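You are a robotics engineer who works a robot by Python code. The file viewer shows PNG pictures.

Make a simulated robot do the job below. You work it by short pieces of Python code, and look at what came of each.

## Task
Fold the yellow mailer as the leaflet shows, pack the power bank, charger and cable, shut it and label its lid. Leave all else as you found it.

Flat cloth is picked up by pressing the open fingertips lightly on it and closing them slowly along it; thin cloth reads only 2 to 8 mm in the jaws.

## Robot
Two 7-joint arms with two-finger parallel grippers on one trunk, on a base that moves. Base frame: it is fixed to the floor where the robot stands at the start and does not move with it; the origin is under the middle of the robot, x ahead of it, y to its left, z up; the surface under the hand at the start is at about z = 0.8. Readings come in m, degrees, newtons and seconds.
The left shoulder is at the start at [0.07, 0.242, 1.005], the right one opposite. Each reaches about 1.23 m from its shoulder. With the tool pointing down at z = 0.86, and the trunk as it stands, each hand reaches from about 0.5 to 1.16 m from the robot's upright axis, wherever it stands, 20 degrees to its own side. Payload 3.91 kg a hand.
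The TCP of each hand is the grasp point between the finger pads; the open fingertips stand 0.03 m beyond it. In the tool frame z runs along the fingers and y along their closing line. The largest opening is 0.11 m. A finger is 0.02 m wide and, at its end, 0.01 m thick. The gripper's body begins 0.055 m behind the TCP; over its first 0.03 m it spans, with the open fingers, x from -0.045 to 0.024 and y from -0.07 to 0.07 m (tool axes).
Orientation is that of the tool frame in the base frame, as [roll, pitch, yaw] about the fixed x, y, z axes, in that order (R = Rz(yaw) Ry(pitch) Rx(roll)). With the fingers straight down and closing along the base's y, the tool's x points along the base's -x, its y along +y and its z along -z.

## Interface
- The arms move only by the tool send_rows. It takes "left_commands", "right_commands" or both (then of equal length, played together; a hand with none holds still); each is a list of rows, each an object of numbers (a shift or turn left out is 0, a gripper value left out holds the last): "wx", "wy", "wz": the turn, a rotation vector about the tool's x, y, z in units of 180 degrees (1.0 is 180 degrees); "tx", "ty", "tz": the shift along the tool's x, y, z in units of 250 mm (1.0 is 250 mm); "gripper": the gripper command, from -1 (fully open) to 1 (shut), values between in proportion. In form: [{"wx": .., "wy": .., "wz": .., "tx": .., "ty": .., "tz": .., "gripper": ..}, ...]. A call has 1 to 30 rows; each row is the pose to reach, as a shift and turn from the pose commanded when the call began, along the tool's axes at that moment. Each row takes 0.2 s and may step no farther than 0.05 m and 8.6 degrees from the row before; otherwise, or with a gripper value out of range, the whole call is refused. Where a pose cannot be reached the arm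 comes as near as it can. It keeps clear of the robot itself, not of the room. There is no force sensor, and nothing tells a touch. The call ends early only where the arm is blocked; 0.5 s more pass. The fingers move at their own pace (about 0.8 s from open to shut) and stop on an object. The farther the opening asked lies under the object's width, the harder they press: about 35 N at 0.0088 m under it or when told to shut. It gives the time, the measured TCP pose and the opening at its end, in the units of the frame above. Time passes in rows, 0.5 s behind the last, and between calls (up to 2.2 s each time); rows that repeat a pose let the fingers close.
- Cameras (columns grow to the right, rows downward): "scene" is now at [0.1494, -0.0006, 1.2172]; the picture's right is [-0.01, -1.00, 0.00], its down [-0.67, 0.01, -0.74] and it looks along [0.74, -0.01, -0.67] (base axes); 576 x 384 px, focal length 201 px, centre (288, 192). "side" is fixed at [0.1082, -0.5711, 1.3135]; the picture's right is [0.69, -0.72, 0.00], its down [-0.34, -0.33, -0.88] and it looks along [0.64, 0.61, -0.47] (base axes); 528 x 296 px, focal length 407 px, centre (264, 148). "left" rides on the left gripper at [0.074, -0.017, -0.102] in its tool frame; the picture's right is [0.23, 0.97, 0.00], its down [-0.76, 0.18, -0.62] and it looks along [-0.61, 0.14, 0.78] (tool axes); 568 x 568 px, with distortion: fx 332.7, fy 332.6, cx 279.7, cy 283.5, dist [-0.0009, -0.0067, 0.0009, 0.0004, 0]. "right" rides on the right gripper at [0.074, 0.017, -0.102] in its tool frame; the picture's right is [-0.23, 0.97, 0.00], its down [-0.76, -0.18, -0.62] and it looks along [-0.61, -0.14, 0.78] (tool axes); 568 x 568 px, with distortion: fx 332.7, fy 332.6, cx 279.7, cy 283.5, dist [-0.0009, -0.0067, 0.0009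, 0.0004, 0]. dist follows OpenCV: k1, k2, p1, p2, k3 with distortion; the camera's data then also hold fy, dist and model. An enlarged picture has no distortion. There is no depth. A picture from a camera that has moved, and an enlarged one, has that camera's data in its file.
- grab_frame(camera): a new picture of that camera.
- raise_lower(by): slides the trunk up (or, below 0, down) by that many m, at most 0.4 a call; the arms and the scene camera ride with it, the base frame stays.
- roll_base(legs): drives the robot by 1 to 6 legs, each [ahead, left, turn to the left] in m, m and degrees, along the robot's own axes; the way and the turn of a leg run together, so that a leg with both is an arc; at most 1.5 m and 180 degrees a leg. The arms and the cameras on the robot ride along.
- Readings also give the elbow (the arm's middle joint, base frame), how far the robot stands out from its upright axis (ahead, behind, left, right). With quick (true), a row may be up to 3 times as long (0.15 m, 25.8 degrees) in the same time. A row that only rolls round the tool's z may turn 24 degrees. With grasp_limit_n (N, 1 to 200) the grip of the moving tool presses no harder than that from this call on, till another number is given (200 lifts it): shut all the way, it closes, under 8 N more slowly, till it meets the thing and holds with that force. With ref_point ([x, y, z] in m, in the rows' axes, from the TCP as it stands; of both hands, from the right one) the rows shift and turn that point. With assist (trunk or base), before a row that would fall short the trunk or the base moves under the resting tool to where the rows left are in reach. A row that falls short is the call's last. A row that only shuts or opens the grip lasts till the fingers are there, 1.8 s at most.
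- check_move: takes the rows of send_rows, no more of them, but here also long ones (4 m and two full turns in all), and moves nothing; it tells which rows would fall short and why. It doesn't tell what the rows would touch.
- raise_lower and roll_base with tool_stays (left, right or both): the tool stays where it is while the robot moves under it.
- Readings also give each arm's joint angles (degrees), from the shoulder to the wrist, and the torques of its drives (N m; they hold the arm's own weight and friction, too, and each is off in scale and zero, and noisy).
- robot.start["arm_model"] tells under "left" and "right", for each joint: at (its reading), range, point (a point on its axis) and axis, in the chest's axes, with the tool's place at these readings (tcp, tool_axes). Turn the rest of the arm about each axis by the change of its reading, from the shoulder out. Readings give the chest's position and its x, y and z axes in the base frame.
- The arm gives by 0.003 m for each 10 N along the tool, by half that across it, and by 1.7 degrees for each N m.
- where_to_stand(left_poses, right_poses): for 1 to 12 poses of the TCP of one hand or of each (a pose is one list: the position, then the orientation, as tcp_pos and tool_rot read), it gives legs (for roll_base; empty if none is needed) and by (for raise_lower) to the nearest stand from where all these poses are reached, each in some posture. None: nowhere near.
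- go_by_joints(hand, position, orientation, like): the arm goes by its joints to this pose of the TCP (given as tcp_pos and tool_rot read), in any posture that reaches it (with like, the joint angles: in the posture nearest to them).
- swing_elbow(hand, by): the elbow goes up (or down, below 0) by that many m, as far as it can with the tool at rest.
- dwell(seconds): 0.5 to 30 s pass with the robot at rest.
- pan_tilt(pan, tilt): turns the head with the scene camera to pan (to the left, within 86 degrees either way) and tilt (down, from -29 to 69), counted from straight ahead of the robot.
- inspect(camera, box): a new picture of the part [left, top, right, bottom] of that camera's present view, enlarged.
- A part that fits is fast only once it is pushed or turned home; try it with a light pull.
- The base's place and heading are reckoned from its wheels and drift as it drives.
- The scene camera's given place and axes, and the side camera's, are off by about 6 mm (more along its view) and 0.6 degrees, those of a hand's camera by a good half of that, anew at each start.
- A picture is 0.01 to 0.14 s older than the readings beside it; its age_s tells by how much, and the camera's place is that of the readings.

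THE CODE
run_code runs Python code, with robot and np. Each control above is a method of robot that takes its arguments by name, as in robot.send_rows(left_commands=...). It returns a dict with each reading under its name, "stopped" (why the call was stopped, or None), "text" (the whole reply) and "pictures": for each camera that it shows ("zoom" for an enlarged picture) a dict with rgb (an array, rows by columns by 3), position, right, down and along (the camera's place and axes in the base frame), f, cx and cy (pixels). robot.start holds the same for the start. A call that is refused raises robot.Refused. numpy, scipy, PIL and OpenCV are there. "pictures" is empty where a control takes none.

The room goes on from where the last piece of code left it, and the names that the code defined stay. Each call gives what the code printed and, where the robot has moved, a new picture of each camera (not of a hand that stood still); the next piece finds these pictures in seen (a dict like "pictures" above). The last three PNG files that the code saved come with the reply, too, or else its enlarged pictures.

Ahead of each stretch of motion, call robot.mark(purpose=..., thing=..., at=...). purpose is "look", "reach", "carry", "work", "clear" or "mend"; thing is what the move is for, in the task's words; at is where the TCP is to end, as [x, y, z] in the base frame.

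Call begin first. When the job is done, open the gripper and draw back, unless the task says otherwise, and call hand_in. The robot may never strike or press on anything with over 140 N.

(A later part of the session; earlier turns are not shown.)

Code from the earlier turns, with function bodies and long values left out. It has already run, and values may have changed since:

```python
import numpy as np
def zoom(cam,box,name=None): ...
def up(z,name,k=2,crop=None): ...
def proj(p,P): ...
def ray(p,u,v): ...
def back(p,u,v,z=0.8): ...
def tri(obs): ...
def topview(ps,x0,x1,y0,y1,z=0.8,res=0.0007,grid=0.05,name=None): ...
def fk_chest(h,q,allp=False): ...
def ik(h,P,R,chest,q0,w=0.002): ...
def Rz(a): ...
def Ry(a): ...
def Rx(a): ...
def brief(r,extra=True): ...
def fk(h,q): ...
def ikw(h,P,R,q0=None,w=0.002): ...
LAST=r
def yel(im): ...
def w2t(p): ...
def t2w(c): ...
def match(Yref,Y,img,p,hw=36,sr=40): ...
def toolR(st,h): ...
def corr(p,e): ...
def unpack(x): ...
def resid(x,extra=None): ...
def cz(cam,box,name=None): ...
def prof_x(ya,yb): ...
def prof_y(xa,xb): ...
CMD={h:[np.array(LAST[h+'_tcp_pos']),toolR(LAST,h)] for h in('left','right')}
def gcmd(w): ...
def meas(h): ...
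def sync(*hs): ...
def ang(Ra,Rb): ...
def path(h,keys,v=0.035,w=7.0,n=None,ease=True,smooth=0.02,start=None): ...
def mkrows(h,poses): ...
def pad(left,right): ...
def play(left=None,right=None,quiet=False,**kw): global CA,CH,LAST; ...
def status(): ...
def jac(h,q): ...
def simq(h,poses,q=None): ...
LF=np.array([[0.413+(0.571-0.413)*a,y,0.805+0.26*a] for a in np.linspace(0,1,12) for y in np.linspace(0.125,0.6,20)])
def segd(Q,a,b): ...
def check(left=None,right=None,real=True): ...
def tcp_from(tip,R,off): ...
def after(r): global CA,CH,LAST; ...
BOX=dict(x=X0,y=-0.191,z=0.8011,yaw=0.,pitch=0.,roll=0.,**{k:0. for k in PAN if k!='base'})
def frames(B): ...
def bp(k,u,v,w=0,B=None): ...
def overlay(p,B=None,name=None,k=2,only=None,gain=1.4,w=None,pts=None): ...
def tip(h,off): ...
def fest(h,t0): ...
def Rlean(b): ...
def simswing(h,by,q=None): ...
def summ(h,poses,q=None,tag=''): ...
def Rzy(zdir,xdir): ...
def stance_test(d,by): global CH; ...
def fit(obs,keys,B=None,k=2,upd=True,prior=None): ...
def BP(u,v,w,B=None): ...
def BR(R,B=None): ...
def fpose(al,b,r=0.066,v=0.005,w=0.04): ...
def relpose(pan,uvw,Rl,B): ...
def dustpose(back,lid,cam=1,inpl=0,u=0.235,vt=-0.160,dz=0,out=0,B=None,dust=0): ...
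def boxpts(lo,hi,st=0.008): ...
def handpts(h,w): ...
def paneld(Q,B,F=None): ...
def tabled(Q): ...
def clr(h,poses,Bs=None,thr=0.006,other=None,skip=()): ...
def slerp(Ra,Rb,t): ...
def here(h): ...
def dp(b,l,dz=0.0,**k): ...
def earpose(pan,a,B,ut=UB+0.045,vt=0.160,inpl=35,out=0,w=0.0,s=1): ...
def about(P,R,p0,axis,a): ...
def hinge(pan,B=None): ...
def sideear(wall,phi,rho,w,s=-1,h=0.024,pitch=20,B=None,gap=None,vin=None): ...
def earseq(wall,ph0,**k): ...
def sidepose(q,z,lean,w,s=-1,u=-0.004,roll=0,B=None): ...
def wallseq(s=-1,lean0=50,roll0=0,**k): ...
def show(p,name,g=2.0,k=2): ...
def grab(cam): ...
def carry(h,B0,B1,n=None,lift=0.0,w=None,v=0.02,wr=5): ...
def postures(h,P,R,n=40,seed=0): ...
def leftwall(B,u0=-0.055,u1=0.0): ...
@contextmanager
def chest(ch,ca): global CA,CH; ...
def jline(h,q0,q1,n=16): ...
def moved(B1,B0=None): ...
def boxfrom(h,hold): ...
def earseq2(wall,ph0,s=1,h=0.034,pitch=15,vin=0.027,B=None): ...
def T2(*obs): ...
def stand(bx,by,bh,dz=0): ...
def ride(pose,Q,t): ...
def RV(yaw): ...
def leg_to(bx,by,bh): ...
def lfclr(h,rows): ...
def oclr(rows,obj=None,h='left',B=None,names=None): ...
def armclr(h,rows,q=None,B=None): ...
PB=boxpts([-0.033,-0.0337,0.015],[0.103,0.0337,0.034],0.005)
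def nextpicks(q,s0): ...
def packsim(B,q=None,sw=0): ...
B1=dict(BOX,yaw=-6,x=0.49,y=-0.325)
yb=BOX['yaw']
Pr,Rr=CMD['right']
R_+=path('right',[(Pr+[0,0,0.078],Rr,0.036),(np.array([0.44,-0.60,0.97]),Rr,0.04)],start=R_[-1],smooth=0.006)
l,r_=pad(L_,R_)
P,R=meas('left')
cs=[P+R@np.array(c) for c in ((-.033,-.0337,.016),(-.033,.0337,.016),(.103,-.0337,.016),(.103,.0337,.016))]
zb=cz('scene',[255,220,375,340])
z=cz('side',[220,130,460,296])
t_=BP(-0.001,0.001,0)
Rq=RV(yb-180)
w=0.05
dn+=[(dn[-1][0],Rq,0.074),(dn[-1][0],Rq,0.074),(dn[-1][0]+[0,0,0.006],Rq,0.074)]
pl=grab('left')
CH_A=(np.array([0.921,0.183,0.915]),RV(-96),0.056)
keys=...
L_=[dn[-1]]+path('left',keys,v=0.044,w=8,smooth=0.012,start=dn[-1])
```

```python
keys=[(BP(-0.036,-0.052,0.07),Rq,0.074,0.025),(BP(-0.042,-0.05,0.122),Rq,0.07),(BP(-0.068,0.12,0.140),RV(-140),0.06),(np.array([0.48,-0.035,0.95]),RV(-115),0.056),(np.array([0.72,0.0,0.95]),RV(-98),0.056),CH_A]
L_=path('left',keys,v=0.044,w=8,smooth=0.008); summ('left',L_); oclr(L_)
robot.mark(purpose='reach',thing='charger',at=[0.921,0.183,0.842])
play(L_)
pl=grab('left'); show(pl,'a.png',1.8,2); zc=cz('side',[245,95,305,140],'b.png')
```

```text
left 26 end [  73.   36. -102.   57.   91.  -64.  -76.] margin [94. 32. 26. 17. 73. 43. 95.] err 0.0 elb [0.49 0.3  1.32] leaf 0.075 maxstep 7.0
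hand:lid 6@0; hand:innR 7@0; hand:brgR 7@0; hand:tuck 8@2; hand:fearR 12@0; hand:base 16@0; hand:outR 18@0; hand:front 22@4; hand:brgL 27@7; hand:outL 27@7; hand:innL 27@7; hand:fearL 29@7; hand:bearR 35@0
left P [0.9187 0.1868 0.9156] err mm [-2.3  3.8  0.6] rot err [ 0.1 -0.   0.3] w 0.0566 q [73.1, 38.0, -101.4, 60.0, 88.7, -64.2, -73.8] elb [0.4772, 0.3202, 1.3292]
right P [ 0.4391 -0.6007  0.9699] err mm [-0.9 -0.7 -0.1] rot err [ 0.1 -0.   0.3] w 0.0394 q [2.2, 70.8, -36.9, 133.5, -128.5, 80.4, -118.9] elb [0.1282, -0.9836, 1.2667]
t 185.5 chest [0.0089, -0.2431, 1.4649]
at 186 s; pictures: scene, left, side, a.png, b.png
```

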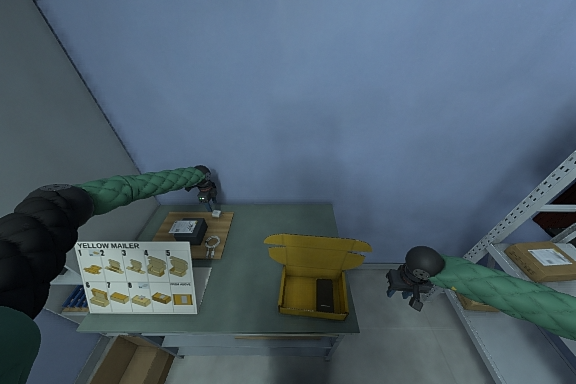

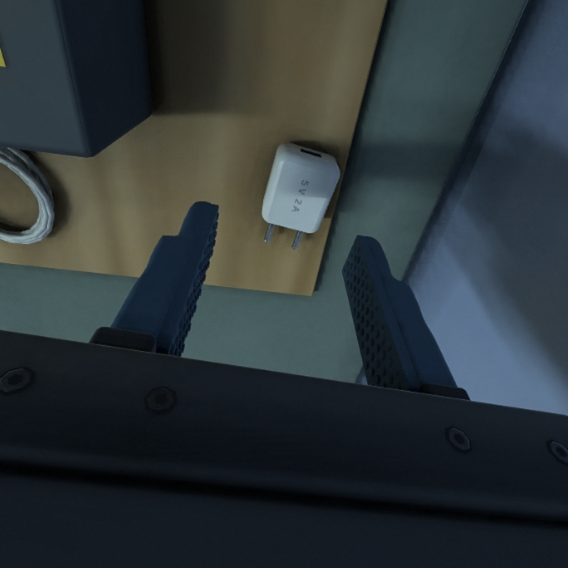

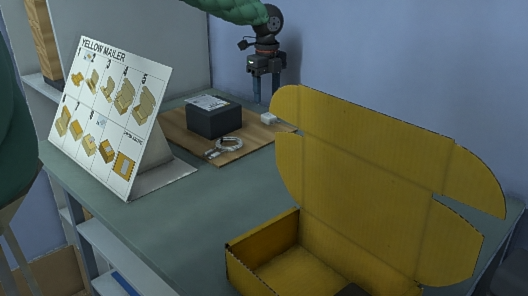

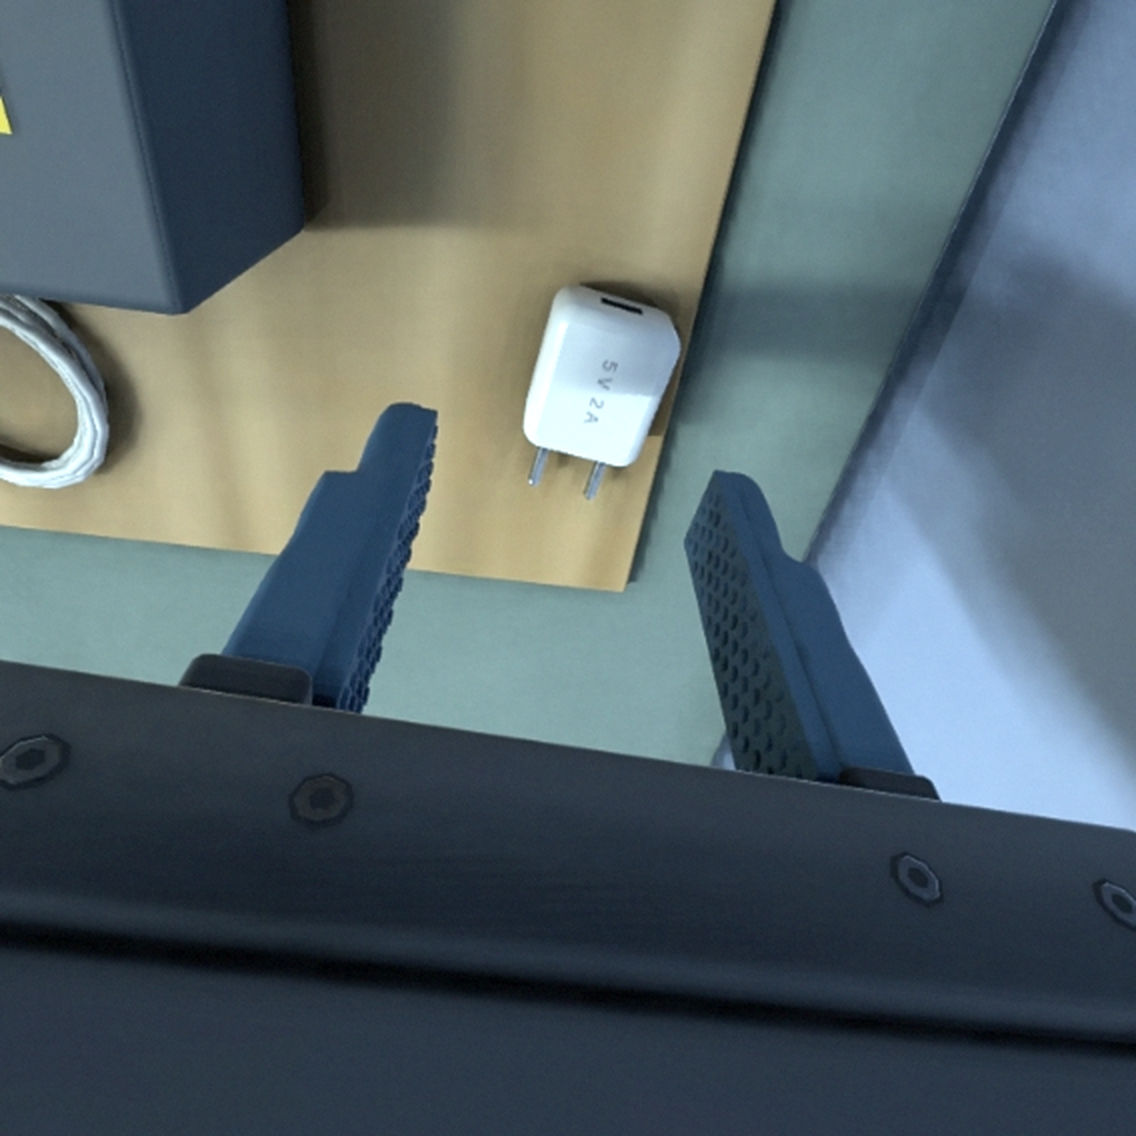

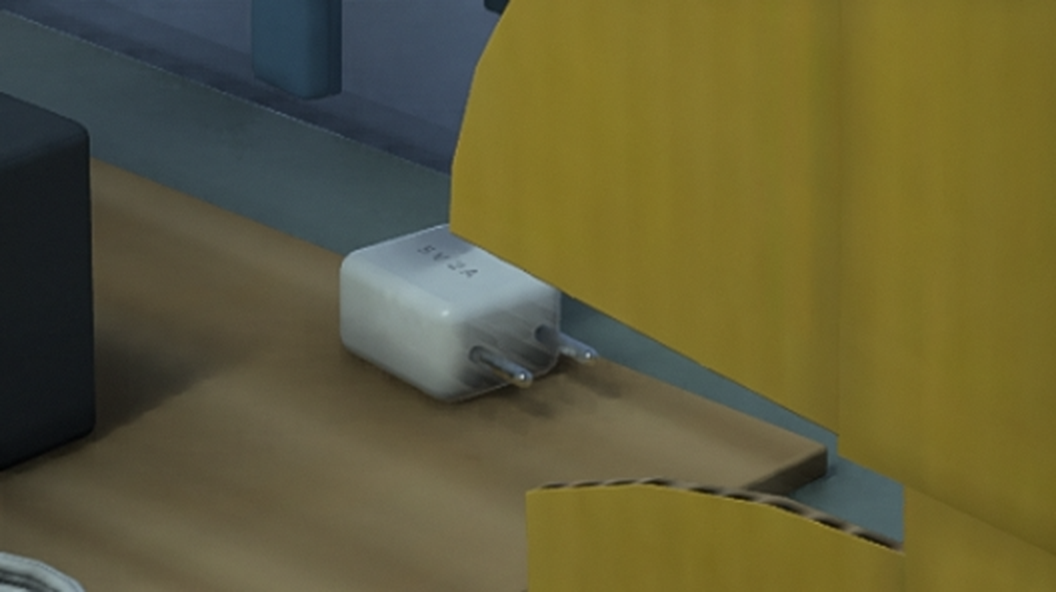

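```python
zs2=cz('scene',[195,200,245,265],'a.png')
for z in (0.828,0.832): print(z,[np.round(back(pl,u/2,v/2,z),4) for u,v in ((526,440),(632,466),(680,342),(560,312),(600,393))])
print('board',np.round(back(pl,624/2,591/2,0.806),4))
print('coil',[np.round(back(pl,u/2,v/2,0.814),4) for u,v in ((96,410),(35,476))])
topview(zs2,0.62,1.0,0.05,0.27,z=0.812,res=0.0004,grid=0.02,name='b.png')
```

```text
0.828 [array([0.908 , 0.1649, 0.828 ]), array([0.9418, 0.1603, 0.828 ]), array([0.9473, 0.2003, 0.828 ]), array([0.9134, 0.204 , 0.828 ]), array([0.9279, 0.1827, 0.828 ])]
0.832 [array([0.908 , 0.1669, 0.832 ]), array([0.941 , 0.1625, 0.832 ]), array([0.9464, 0.2016, 0.832 ]), array([0.9132, 0.2052, 0.832 ]), array([0.9274, 0.1844, 0.832 ])]
board [0.954  0.0914 0.806 ]
coil [array([0.7711, 0.15  , 0.814 ]), array([0.743 , 0.1218, 0.814 ])]
at 186 s; pictures: a.png, b.png
```

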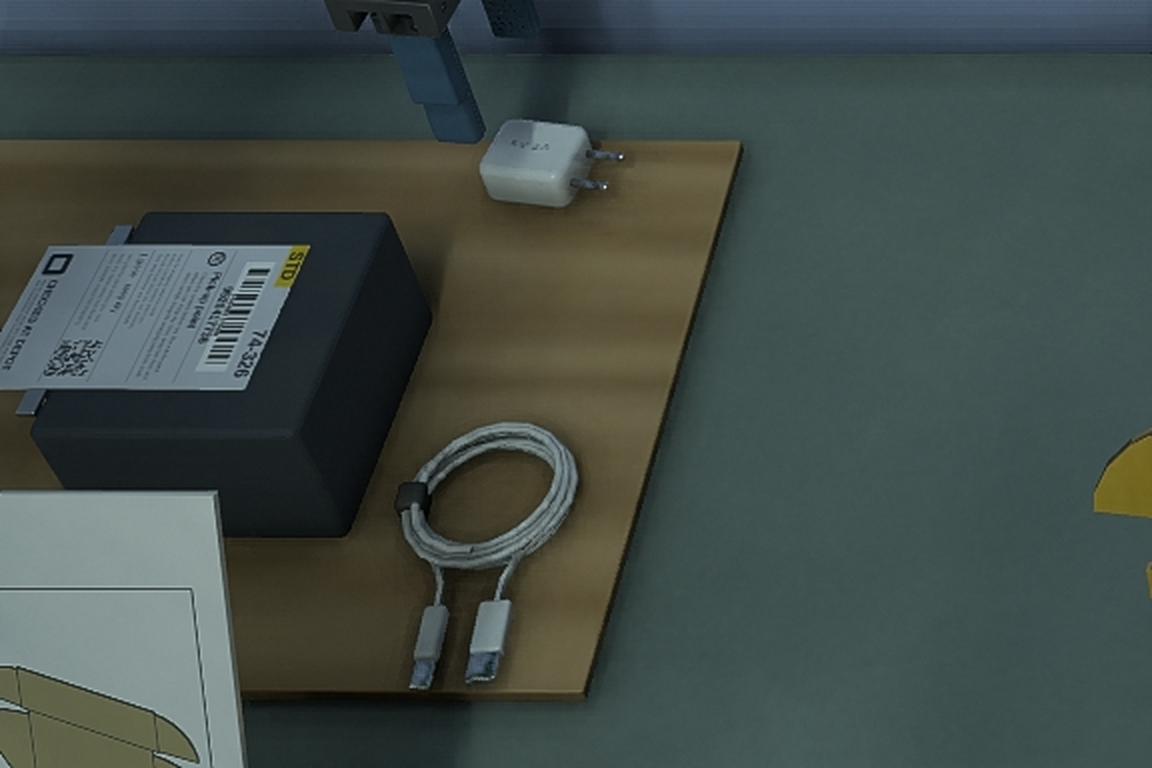

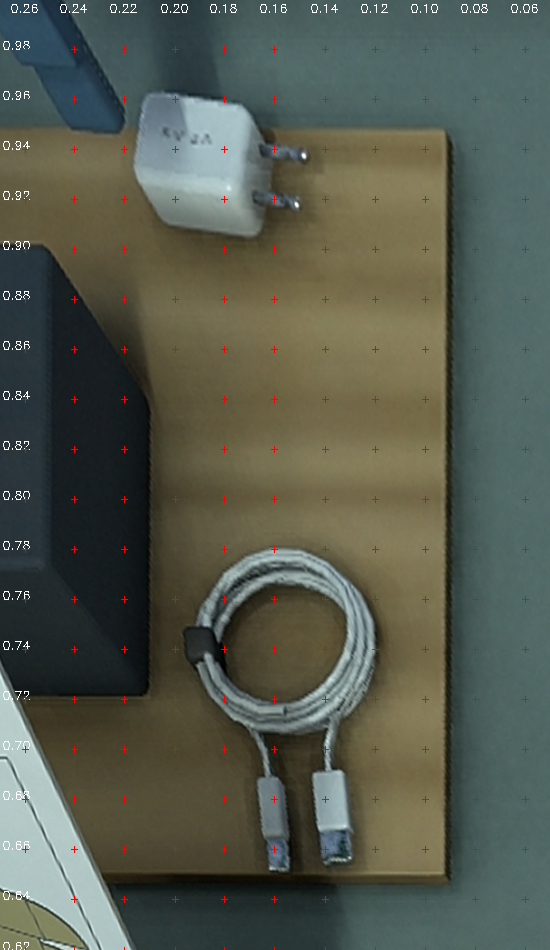

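```python
Rg=RV(-97.5); G=np.array([0.9275,0.1830,0.8435])
L_=path('left',[(G+[0,0,0.04],Rg,0.052),(G,Rg,0.050)],v=0.024,smooth=0)+[(G,Rg,0.036),(G,Rg,0.024),(G,Rg,0.024)]
CHG=np.vstack([boxpts([-0.021,-0.0175,0.012],[0.021,0.0175,0.037],0.005),boxpts([-0.04,-0.011,0.022],[-0.021,0.011,0.027],0.004)])
yb=BOX['yaw']; Rq=RV(yb); w=0.024
C_=path('left',[(G+[-0.005,-0.005,0.05],Rg,w,0.03),(np.array([0.86,0.09,0.935]),RV(-80),w),(np.array([0.68,-0.01,0.945]),RV(-50),w),(np.array([0.49,-0.06,0.945]),RV(-22),w),(BP(-0.036,0.10,0.138),RV(yb-3),w),(BP(-0.033,0.014,0.125),Rq,w,0.03)],start=L_[-1],v=0.044,w=8,smooth=0.01)
D_=[(BP(-0.032,0.012,z),Rq,w) for z in (0.112,0.092,0.070,0.052,0.043,0.0398,0.0395)]
D_+=[(D_[-1][0],Rq,0.041)]*2
q=summ('left',L_); summ('left',C_+D_,q); oclr(L_+C_+D_,CHG); armclr('left',C_+D_,q)
play(L_)
wd=LAST['left_gripper_width']; assert 0.030<wd<0.038,wd
pl=grab('left'); show(pl,'a.png',1.8,2)
```

```text
left 8 end [  68.   31. -101.   47.   91.  -61.  -82.] margin [98. 54. 46. 45. 73. 51. 90.] err 0.0 elb [0.5  0.26 1.28] leaf 0.093 maxstep 3.0
 left 31 end [  55.   21. -105.  109.   49.  -78.   89.] margin [95. 44. 41. 19. 74. 32. 80.] err 0.0 elb [0.48 0.17 1.16] leaf 0.071 maxstep 12.0
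obj:base 1@36; hand:base 8@36; obj:brgL 21@25; obj:innL 21@25; obj:outL 21@25; obj:front 23@36; obj:fearL 24@25; hand:brgL 26@26; hand:innL 26@26; hand:outL 29@25; hand:front 30@36; hand:block 30@4; hand:fearL 30@26
forearm tuck 47@22
left P [0.9254 0.185  0.8453] err mm [-2.1  2.   1.8] rot err [ 0.1 -0.1  0.2] w 0.0351 q [68.2, 33.0, -100.6, 50.1, 89.6, -60.7, -80.0] elb [0.4894, 0.2779, 1.2842]
right P [ 0.4392 -0.6008  0.9697] err mm [-0.8 -0.8 -0.3] rot err [ 0.1 -0.   0.3] w 0.0394 q [2.2, 70.7, -37.0, 133.4, -128.5, 80.4, -118.9] elb [0.1283, -0.9848, 1.2674]
t 188.0 chest [0.0092, -0.2443, 1.4657]
at 188 s; pictures: scene, left, side, a.png
```

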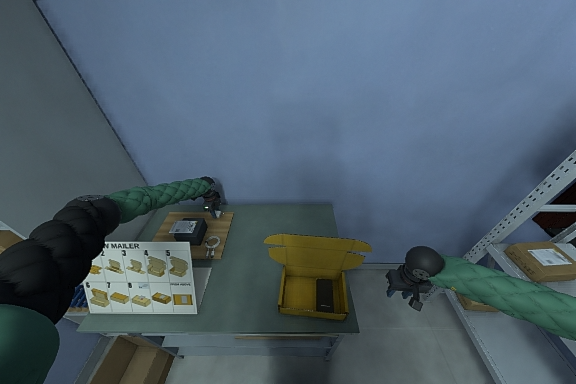

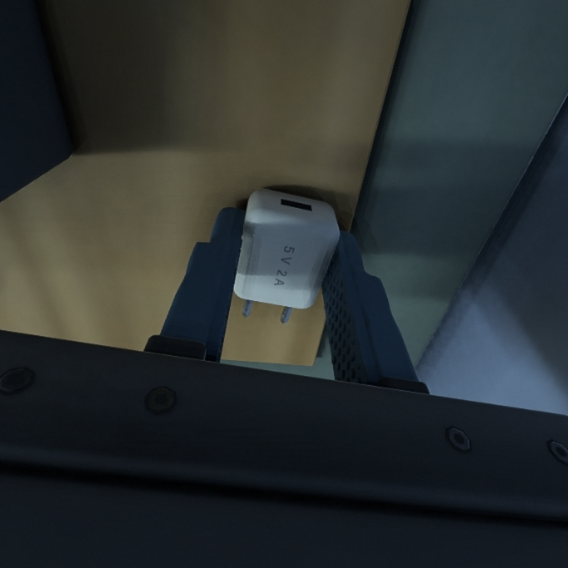

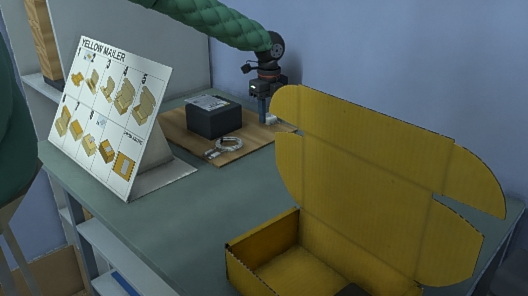

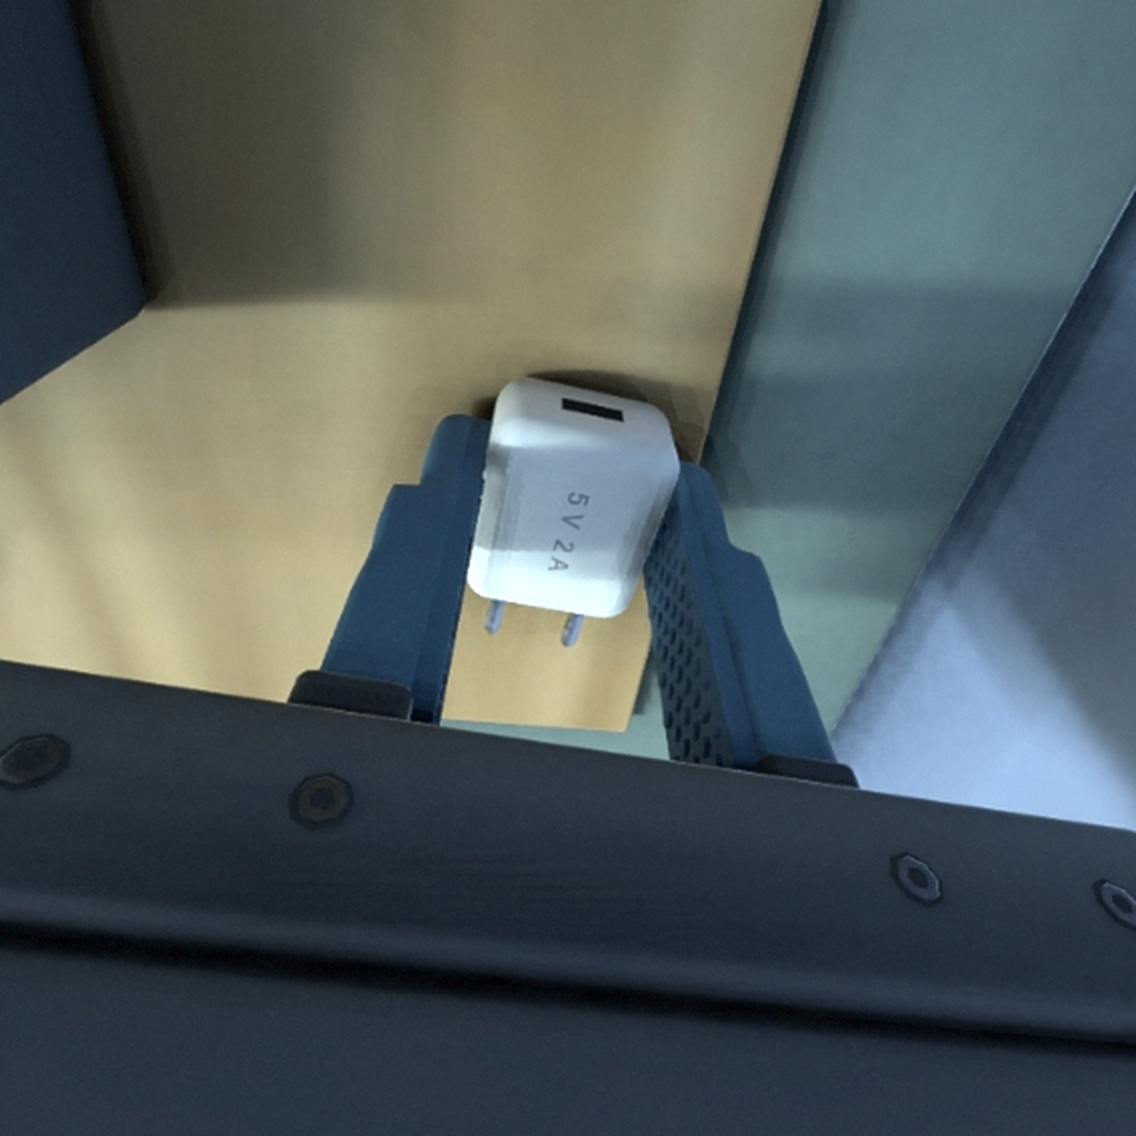

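```python
D_=[(BP(-0.032,0.012,z),Rq,w) for z in (0.112,0.092,0.070,0.054,0.045,0.042,0.0415)]
D_+=[(D_[-1][0],Rq,0.041)]*2
robot.mark(purpose='carry',thing='charger',at=[float(x) for x in D_[-1][0]])
play(C_+D_)
pl=grab('left'); overlay(pl,name='a.png',gain=2.0)
def leafclr(h,rows,q=None):
    dm=[9,9]
    for q_,e in simq(h,rows,q):
        p,R,pts=fk(h,q_); dm=[min(dm[0],segd(LF,pts[3],pts[5])-0.055),min(dm[1],segd(LF,pts[5],pts[5]+1e-4)-0.052)]
    return np.round(dm,3),lfclr(h,rows)
for ln in (0,12,20):
    Rc=Rx(ln)@RV(-90); tipc=np.array([0.7135,0.1525,0.8085]); Gc=tipc-Rc[:,2]*0.03
    r1=path('left',[(BP(-0.033,0.016,0.122),Rq,0.04),(np.array([0.50,-0.08,0.945]),RV(-35),0.03),(np.array([0.68,0.02,0.94]),slerp(RV(-75),Rc,0.5),0.03),(Gc-Rc[:,2]*0.06,Rc,0.03),(Gc,Rc,0.03)])
    q=summ('left',r1,tag=str(ln)); print(leafclr('left',r1))
    Rp_=Rz(yb+4)@Rc; r2=path('left',[(Gc+[0,-0.01,0.06],Rc,0.01),(np.array([0.66,0.0,0.945]),Rc,0.01),(np.array([0.50,-0.08,0.945]),Rc,0.01),(BP(-0.008,0.056,0.1)-Rp_[:,2]*0.03,Rp_,0.01),(BP(-0.004,0.056,0.004)-Rp_[:,2]*0.03,Rp_,0.01)],start=r1[-1]); armclr('left',r2,q); oclr(r2); summ('left',r2,q)
```

```text
left P [ 0.4588 -0.3096  0.8425] err mm [ 0.3 -1.  -0.1] rot err [ 0.1  0.2 -0.2] w 0.0411 q [54.7, 21.5, -104.3, 110.0, 48.5, -78.6, 89.5] elb [0.4709, 0.1775, 1.156]
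right P [ 0.4394 -0.6012  0.969 ] err mm [-0.6 -1.2 -1. ] rot err [ 0.1 -0.   0.3] w 0.0394 q [2.6, 70.4, -37.0, 133.4, -128.5, 81.0, -118.9] elb [0.1294, -0.9834, 1.2626]
t 195.3 chest [0.0069, -0.2465, 1.4642]
0 left 23 end [  72.   49. -114.   88.   78.  -52.  -46.] margin [92. 45. 33. 21. 86. 33. 82.] err 0.0 elb [0.41 0.4  1.34] leaf 0.021 maxstep 10.0
(array([0.021, 0.085]), np.float64(0.035))
forearm tuck 23@18; lid 24@21; wingL 24@19; dustL 30@21
hand:base 3@21; hand:lid 16@18; hand:tuck 16@17; hand:wingL 16@13; hand:front 18@21; hand:dustL 19@15; hand:brgL 22@16; hand:innL 22@16; hand:outL 23@16; hand:back 24@21; hand:fearL 26@16; hand:bearL 33@16
 left 22 end [  65.   22. -115.  108.   55.  -68.    5.] margin [ 92.  45.  32.  21.  86.  43. 126.] err 0.0 elb [0.51 0.19 1.24] leaf 0.029 maxstep 4.0
12 left 23 end [  74.   45. -118.   89.   68.  -61.  -36.] margin [91. 45. 29. 21. 93. 33. 82.] err 0.0 elb [0.43 0.37 1.34] leaf 0.025 maxstep 10.0
(array([0.025, 0.092]), np.float64(0.041))
forearm tuck 16@19; wingL 16@19; lid 20@21; dustL 32@21
hand:base 1@21; hand:wingL 9@12; hand:lid 14@18; hand:tuck 15@16; hand:dustL 16@12; hand:front 18@21; hand:back 21@21; hand:brgL 23@16; hand:innL 23@16; hand:outL 24@15; hand:fearL 28@16; hand:bearL 34@16
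 left 22 end [  66.   17. -117.  105.   58.  -78.    7.] margin [ 90.  40.  29.  23.  95.  33. 136.] err 0.0 elb [0.53 0.13 1.24] leaf 0.032 maxstep 4.0
20 left 23 end [  75.   42. -121.   88.   64.  -66.  -31.] margin [91. 45. 26. 21. 95. 33. 82.] err 0.0 elb [0.45 0.35 1.34] leaf 0.026 maxstep 9.0
(array([0.026, 0.104]), np.float64(0.048))
forearm wingL 5@10; tuck 10@19; lid 18@21; dustL 31@21
hand:base -1@21; hand:wingL 2@11; hand:dustL 12@12; hand:lid 14@17; hand:tuck 14@16; hand:front 18@21; hand:back 19@21; hand:brgL 23@16; hand:innL 23@16; hand:outL 23@15; hand:fearL 29@15; hand:bearL 35@16
 left 22 end [  67.   13. -118.  102.   61.  -85.    8.] margin [ 89.  36.  27.  24.  98.  26. 141.] err 0.0 elb [0.54 0.1  1.24] leaf 0.033 maxstep 4.0
at 195 s; pictures: scene, left, side, a.png
```

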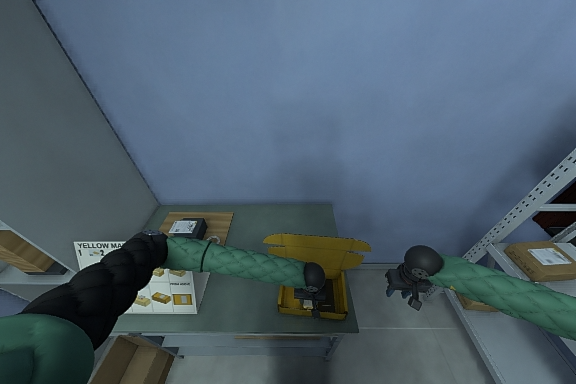

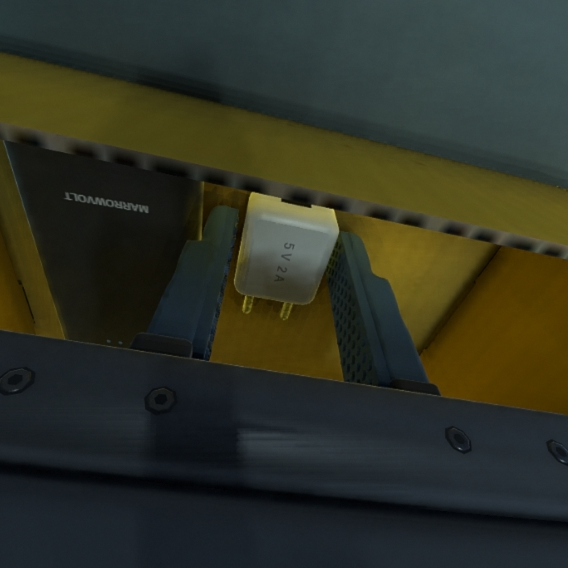

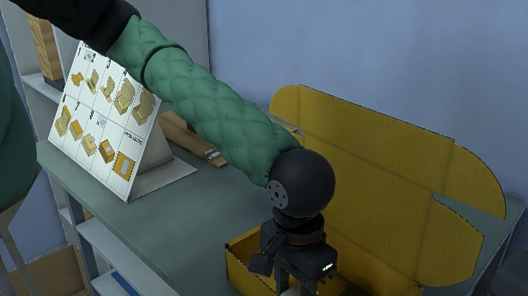

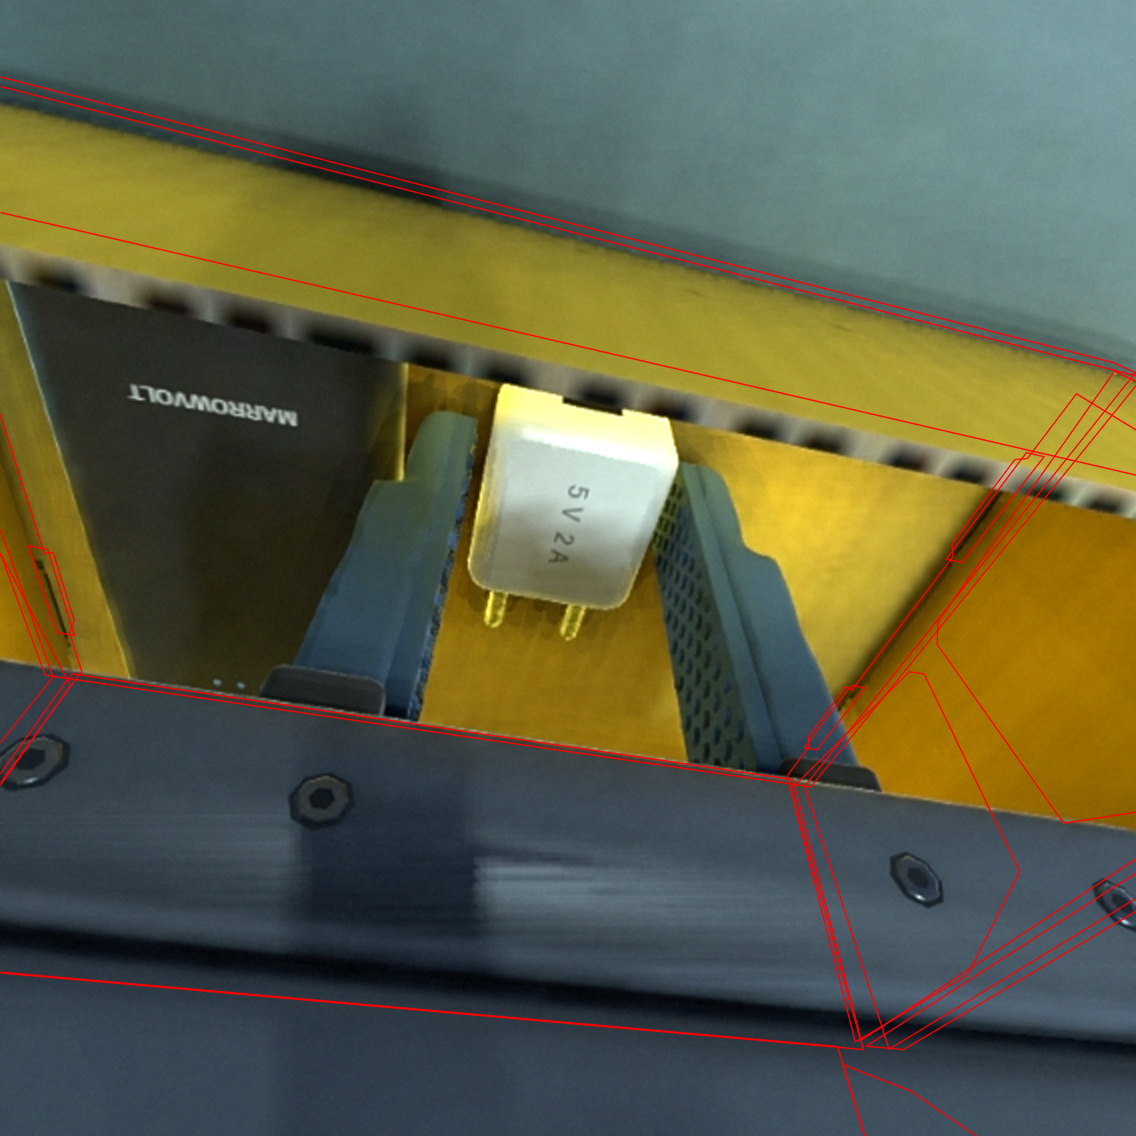

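```python
Rc=RV(-90); Gc=np.array([0.7145,0.1515,0.8385])
L_=path('left',[(BP(-0.032,0.012,0.08),Rq,0.041,0.025),(BP(-0.036,0.02,0.125),Rq,0.04),(np.array([0.49,-0.08,0.948]),RV(-35),0.03),(np.array([0.68,0.02,0.945]),RV(-78),0.03),(Gc+[0.003,-0.002,0.055],Rc,0.03)],v=0.044,w=8,smooth=0.008)
summ('left',L_); oclr(L_); print(leafclr('left',L_))
robot.mark(purpose='reach',thing='cable',at=[float(x) for x in Gc])
play(L_)
pl=grab('left'); show(pl,'a.png',1.8,2); topview(pl,0.63,0.80,0.09,0.23,z=0.812,res=0.0002,grid=0.02,name='b.png'); zb=cz('scene',[265,225,375,335],'c.png')
```

```text
left 18 end [  76.   52. -114.   92.   79.  -56.  -46.] margin [92. 45. 33. 20. 85. 33. 82.] err 0.0 elb [0.4  0.41 1.37] leaf 0.056 maxstep 12.0
hand:brgL 21@4; hand:innL 21@4; hand:outL 21@4; hand:base 22@0; hand:fearL 24@4; hand:leaflet 34@12; hand:front 35@0
(array([0.056, 0.087]), np.float64(0.034))
left P [0.7166 0.1516 0.8936] err mm [-0.9  2.1  0.1] rot err [-0.1 -0.   0.4] w 0.0307 q [76.6, 52.5, -113.5, 94.0, 77.4, -56.5, -44.3] elb [0.3949, 0.4221, 1.3697]
right P [ 0.4394 -0.6006  0.9693] err mm [-0.6 -0.6 -0.7] rot err [ 0.1 -0.   0.3] w 0.0394 q [2.3, 70.6, -37.0, 133.3, -128.5, 80.4, -119.0] elb [0.127, -0.9869, 1.265]
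t 199.5 chest [0.0076, -0.2417, 1.4648]
at 200 s; pictures: scene, left, side, a.png, b.png, c.png
```

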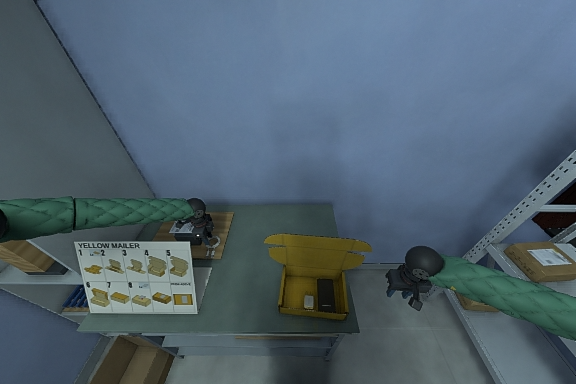

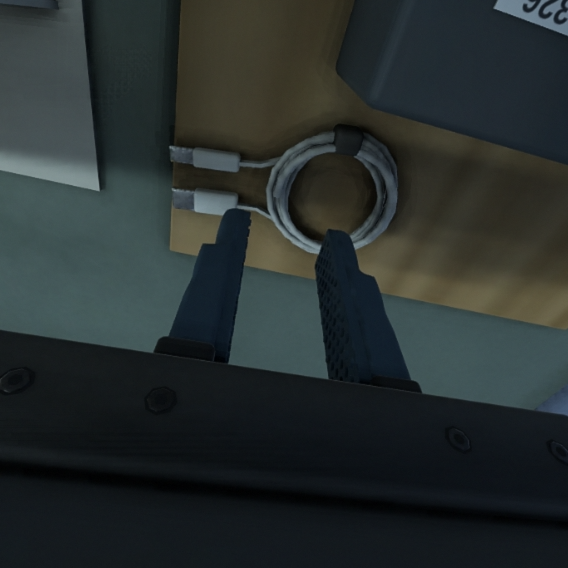

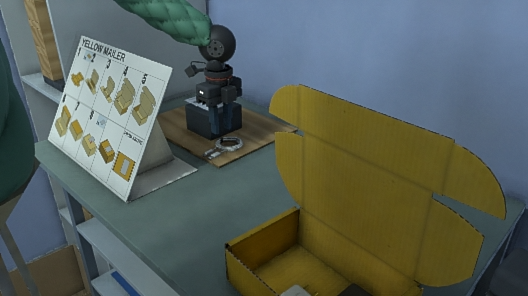

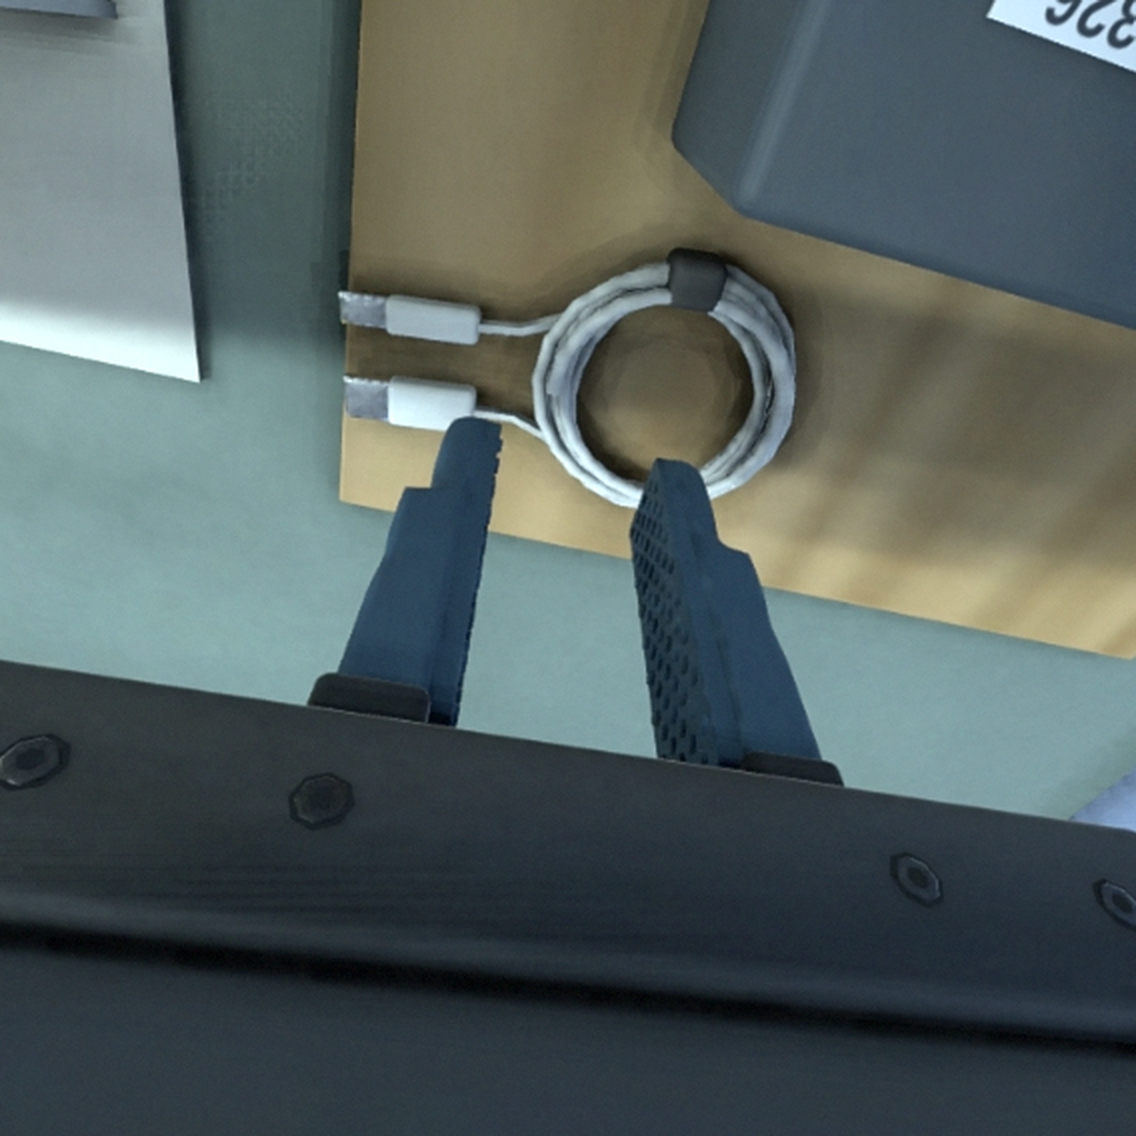

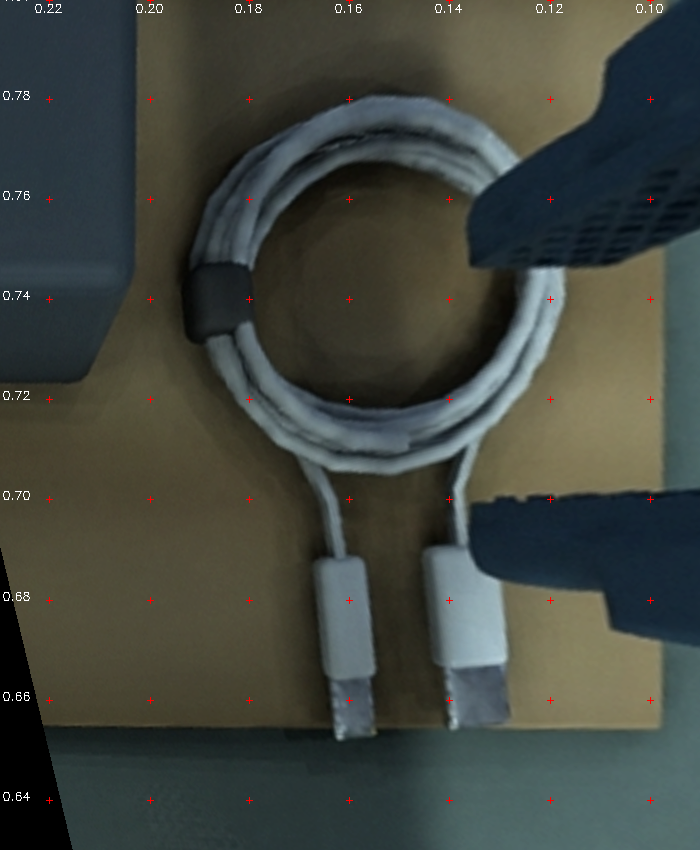

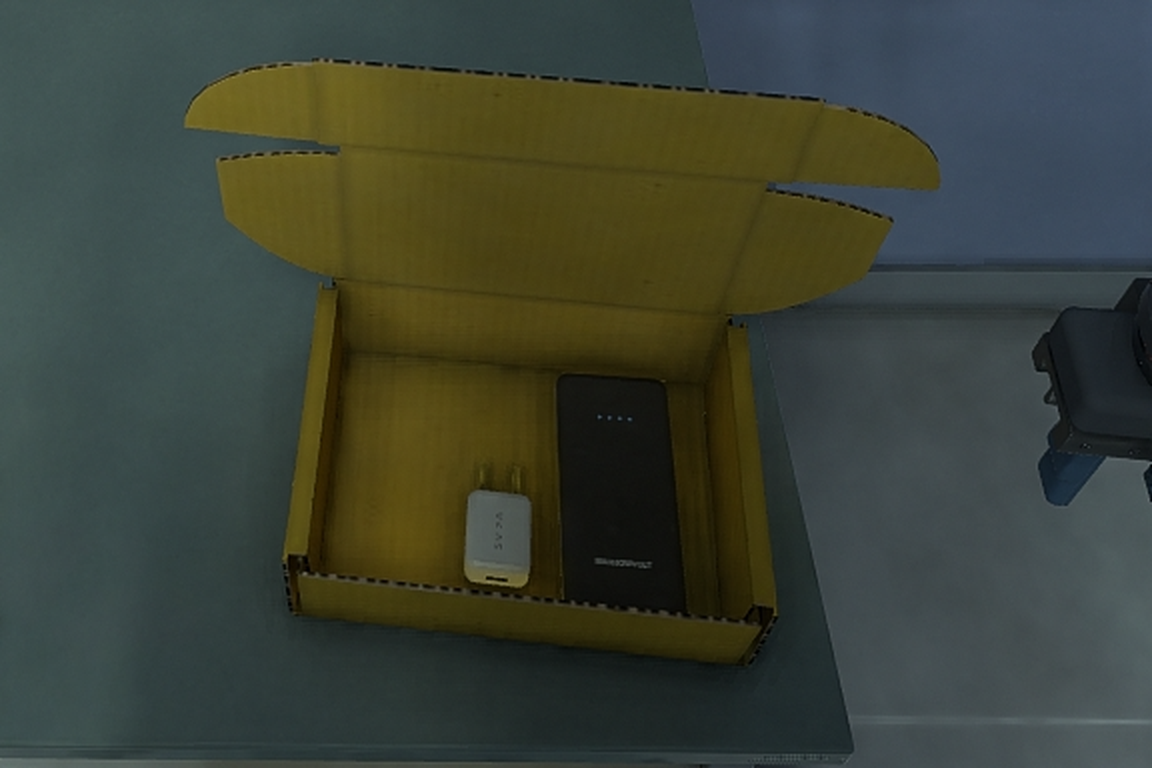

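```python
Gc=np.array([0.7138,0.1497,0.838])
L_=path('left',[(Gc+[0,0,0.025],Rc,0.023),(Gc,Rc,0.022)],v=0.02,smooth=0)+[(Gc,Rc,0.022),(Gc,Rc,0.008),(Gc,Rc,0.003),(Gc,Rc,0.003)]
play(L_); print(LAST['left_gripper_width'])
pl=grab('left'); show(pl,'a.png',1.8,2)
```

```text
left P [0.7124 0.1507 0.8427] err mm [-1.4  1.   4.7] rot err [-0.1 -0.   0.2] w 0.013 q [73.3, 50.0, -114.4, 89.8, 76.7, -53.0, -44.9] elb [0.401, 0.4038, 1.3427]
right P [ 0.4391 -0.6011  0.9691] err mm [-0.9 -1.1 -0.9] rot err [ 0.1 -0.   0.3] w 0.0394 q [2.4, 70.5, -37.0, 133.1, -128.4, 80.5, -119.1] elb [0.1275, -0.9815, 1.2617]
t 201.6 chest [0.0044, -0.2444, 1.4653]
0.013
at 202 s; pictures: scene, left, side, a.png
```

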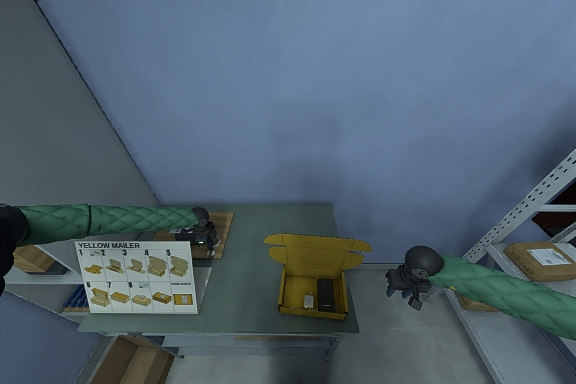

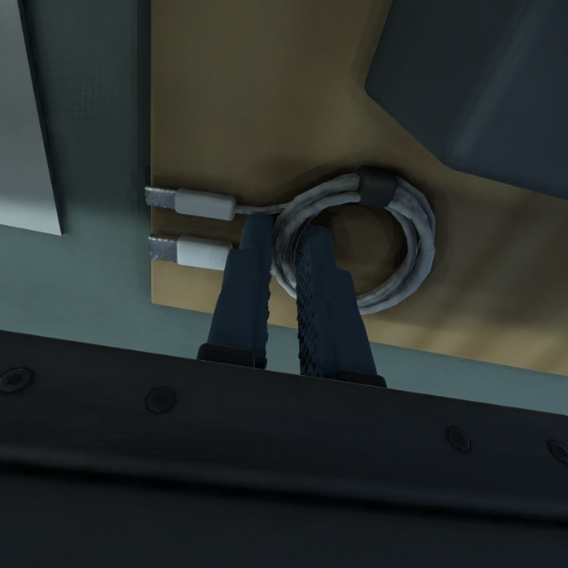

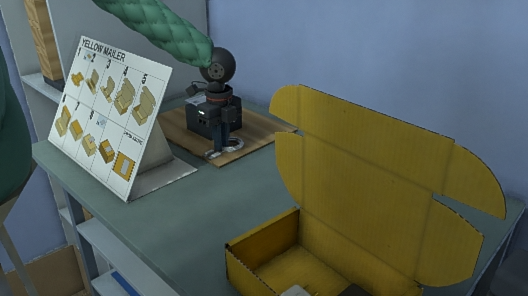

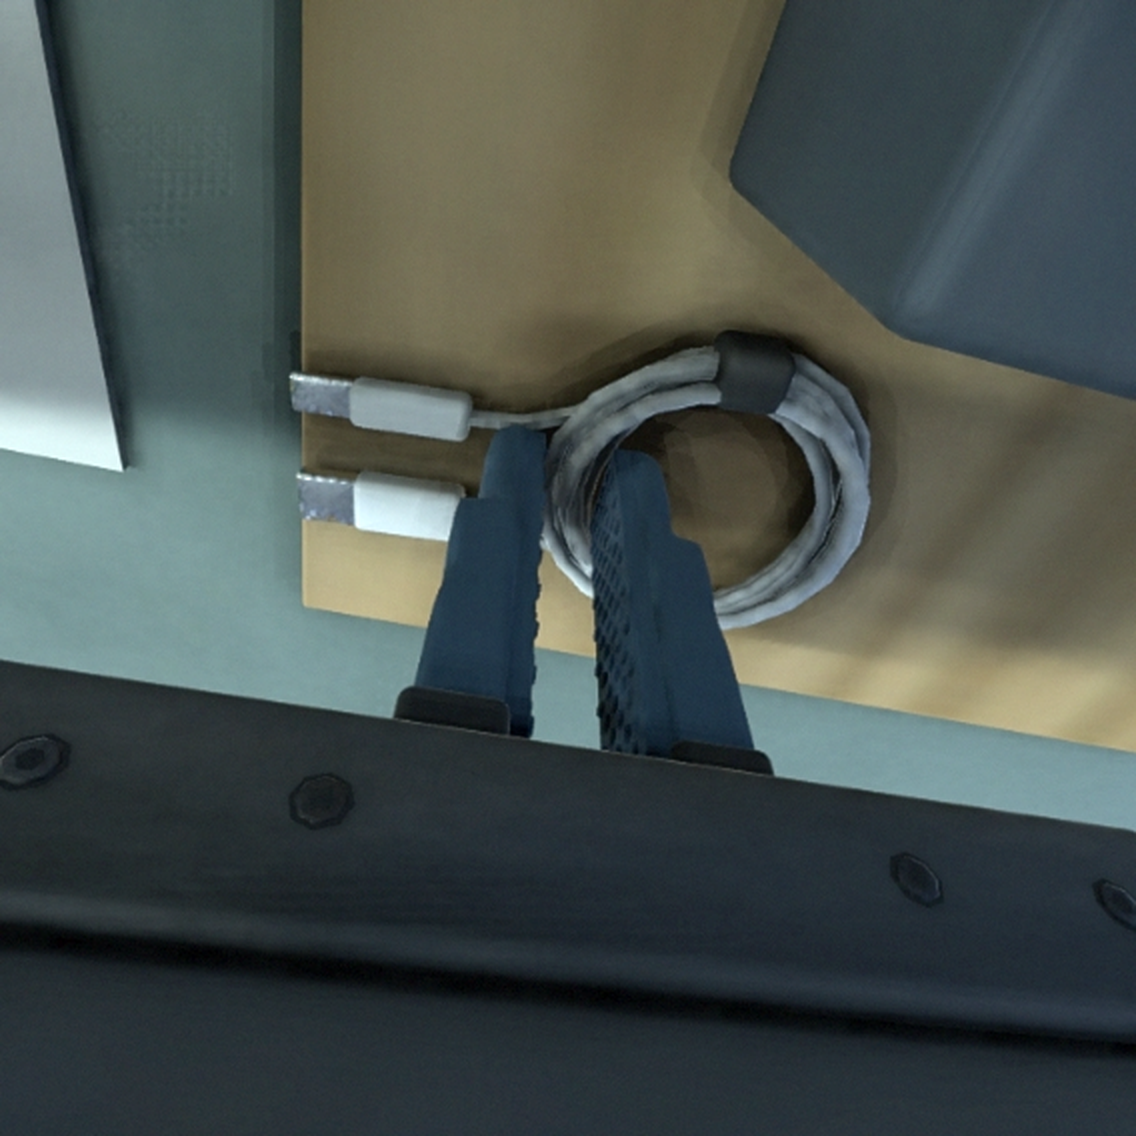

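```python
w=0.003
robot.mark(purpose='carry',thing='cable',at=[float(x) for x in BP(-0.003,0.058,0.038)])
L_=[(Gc+[0,0,0.008],Rc,w),(Gc+[0,-0.002,0.02],Rc,w),(Gc+[0,-0.006,0.036],Rc,w)]
play(L_)
pl=grab('left'); show(pl,'a.png',1.8,2); z=cz('side',[185,100,275,175],'b.png')
```

```text
left P [0.713  0.1437 0.875 ] err mm [-0.8  0.   1. ] rot err [-0.2 -0.1  0.1] w 0.0126 q [75.0, 51.4, -113.5, 93.0, 76.3, -55.5, -43.7] elb [0.397, 0.4137, 1.356]
right P [ 0.4392 -0.6009  0.9694] err mm [-0.8 -0.9 -0.6] rot err [ 0.1 -0.   0.3] w 0.0394 q [2.3, 70.6, -37.0, 133.3, -128.5, 80.5, -119.1] elb [0.1256, -0.9831, 1.2664]
t 202.7 chest [0.007, -0.243, 1.4641]
at 203 s; pictures: scene, left, side, a.png, b.png
```

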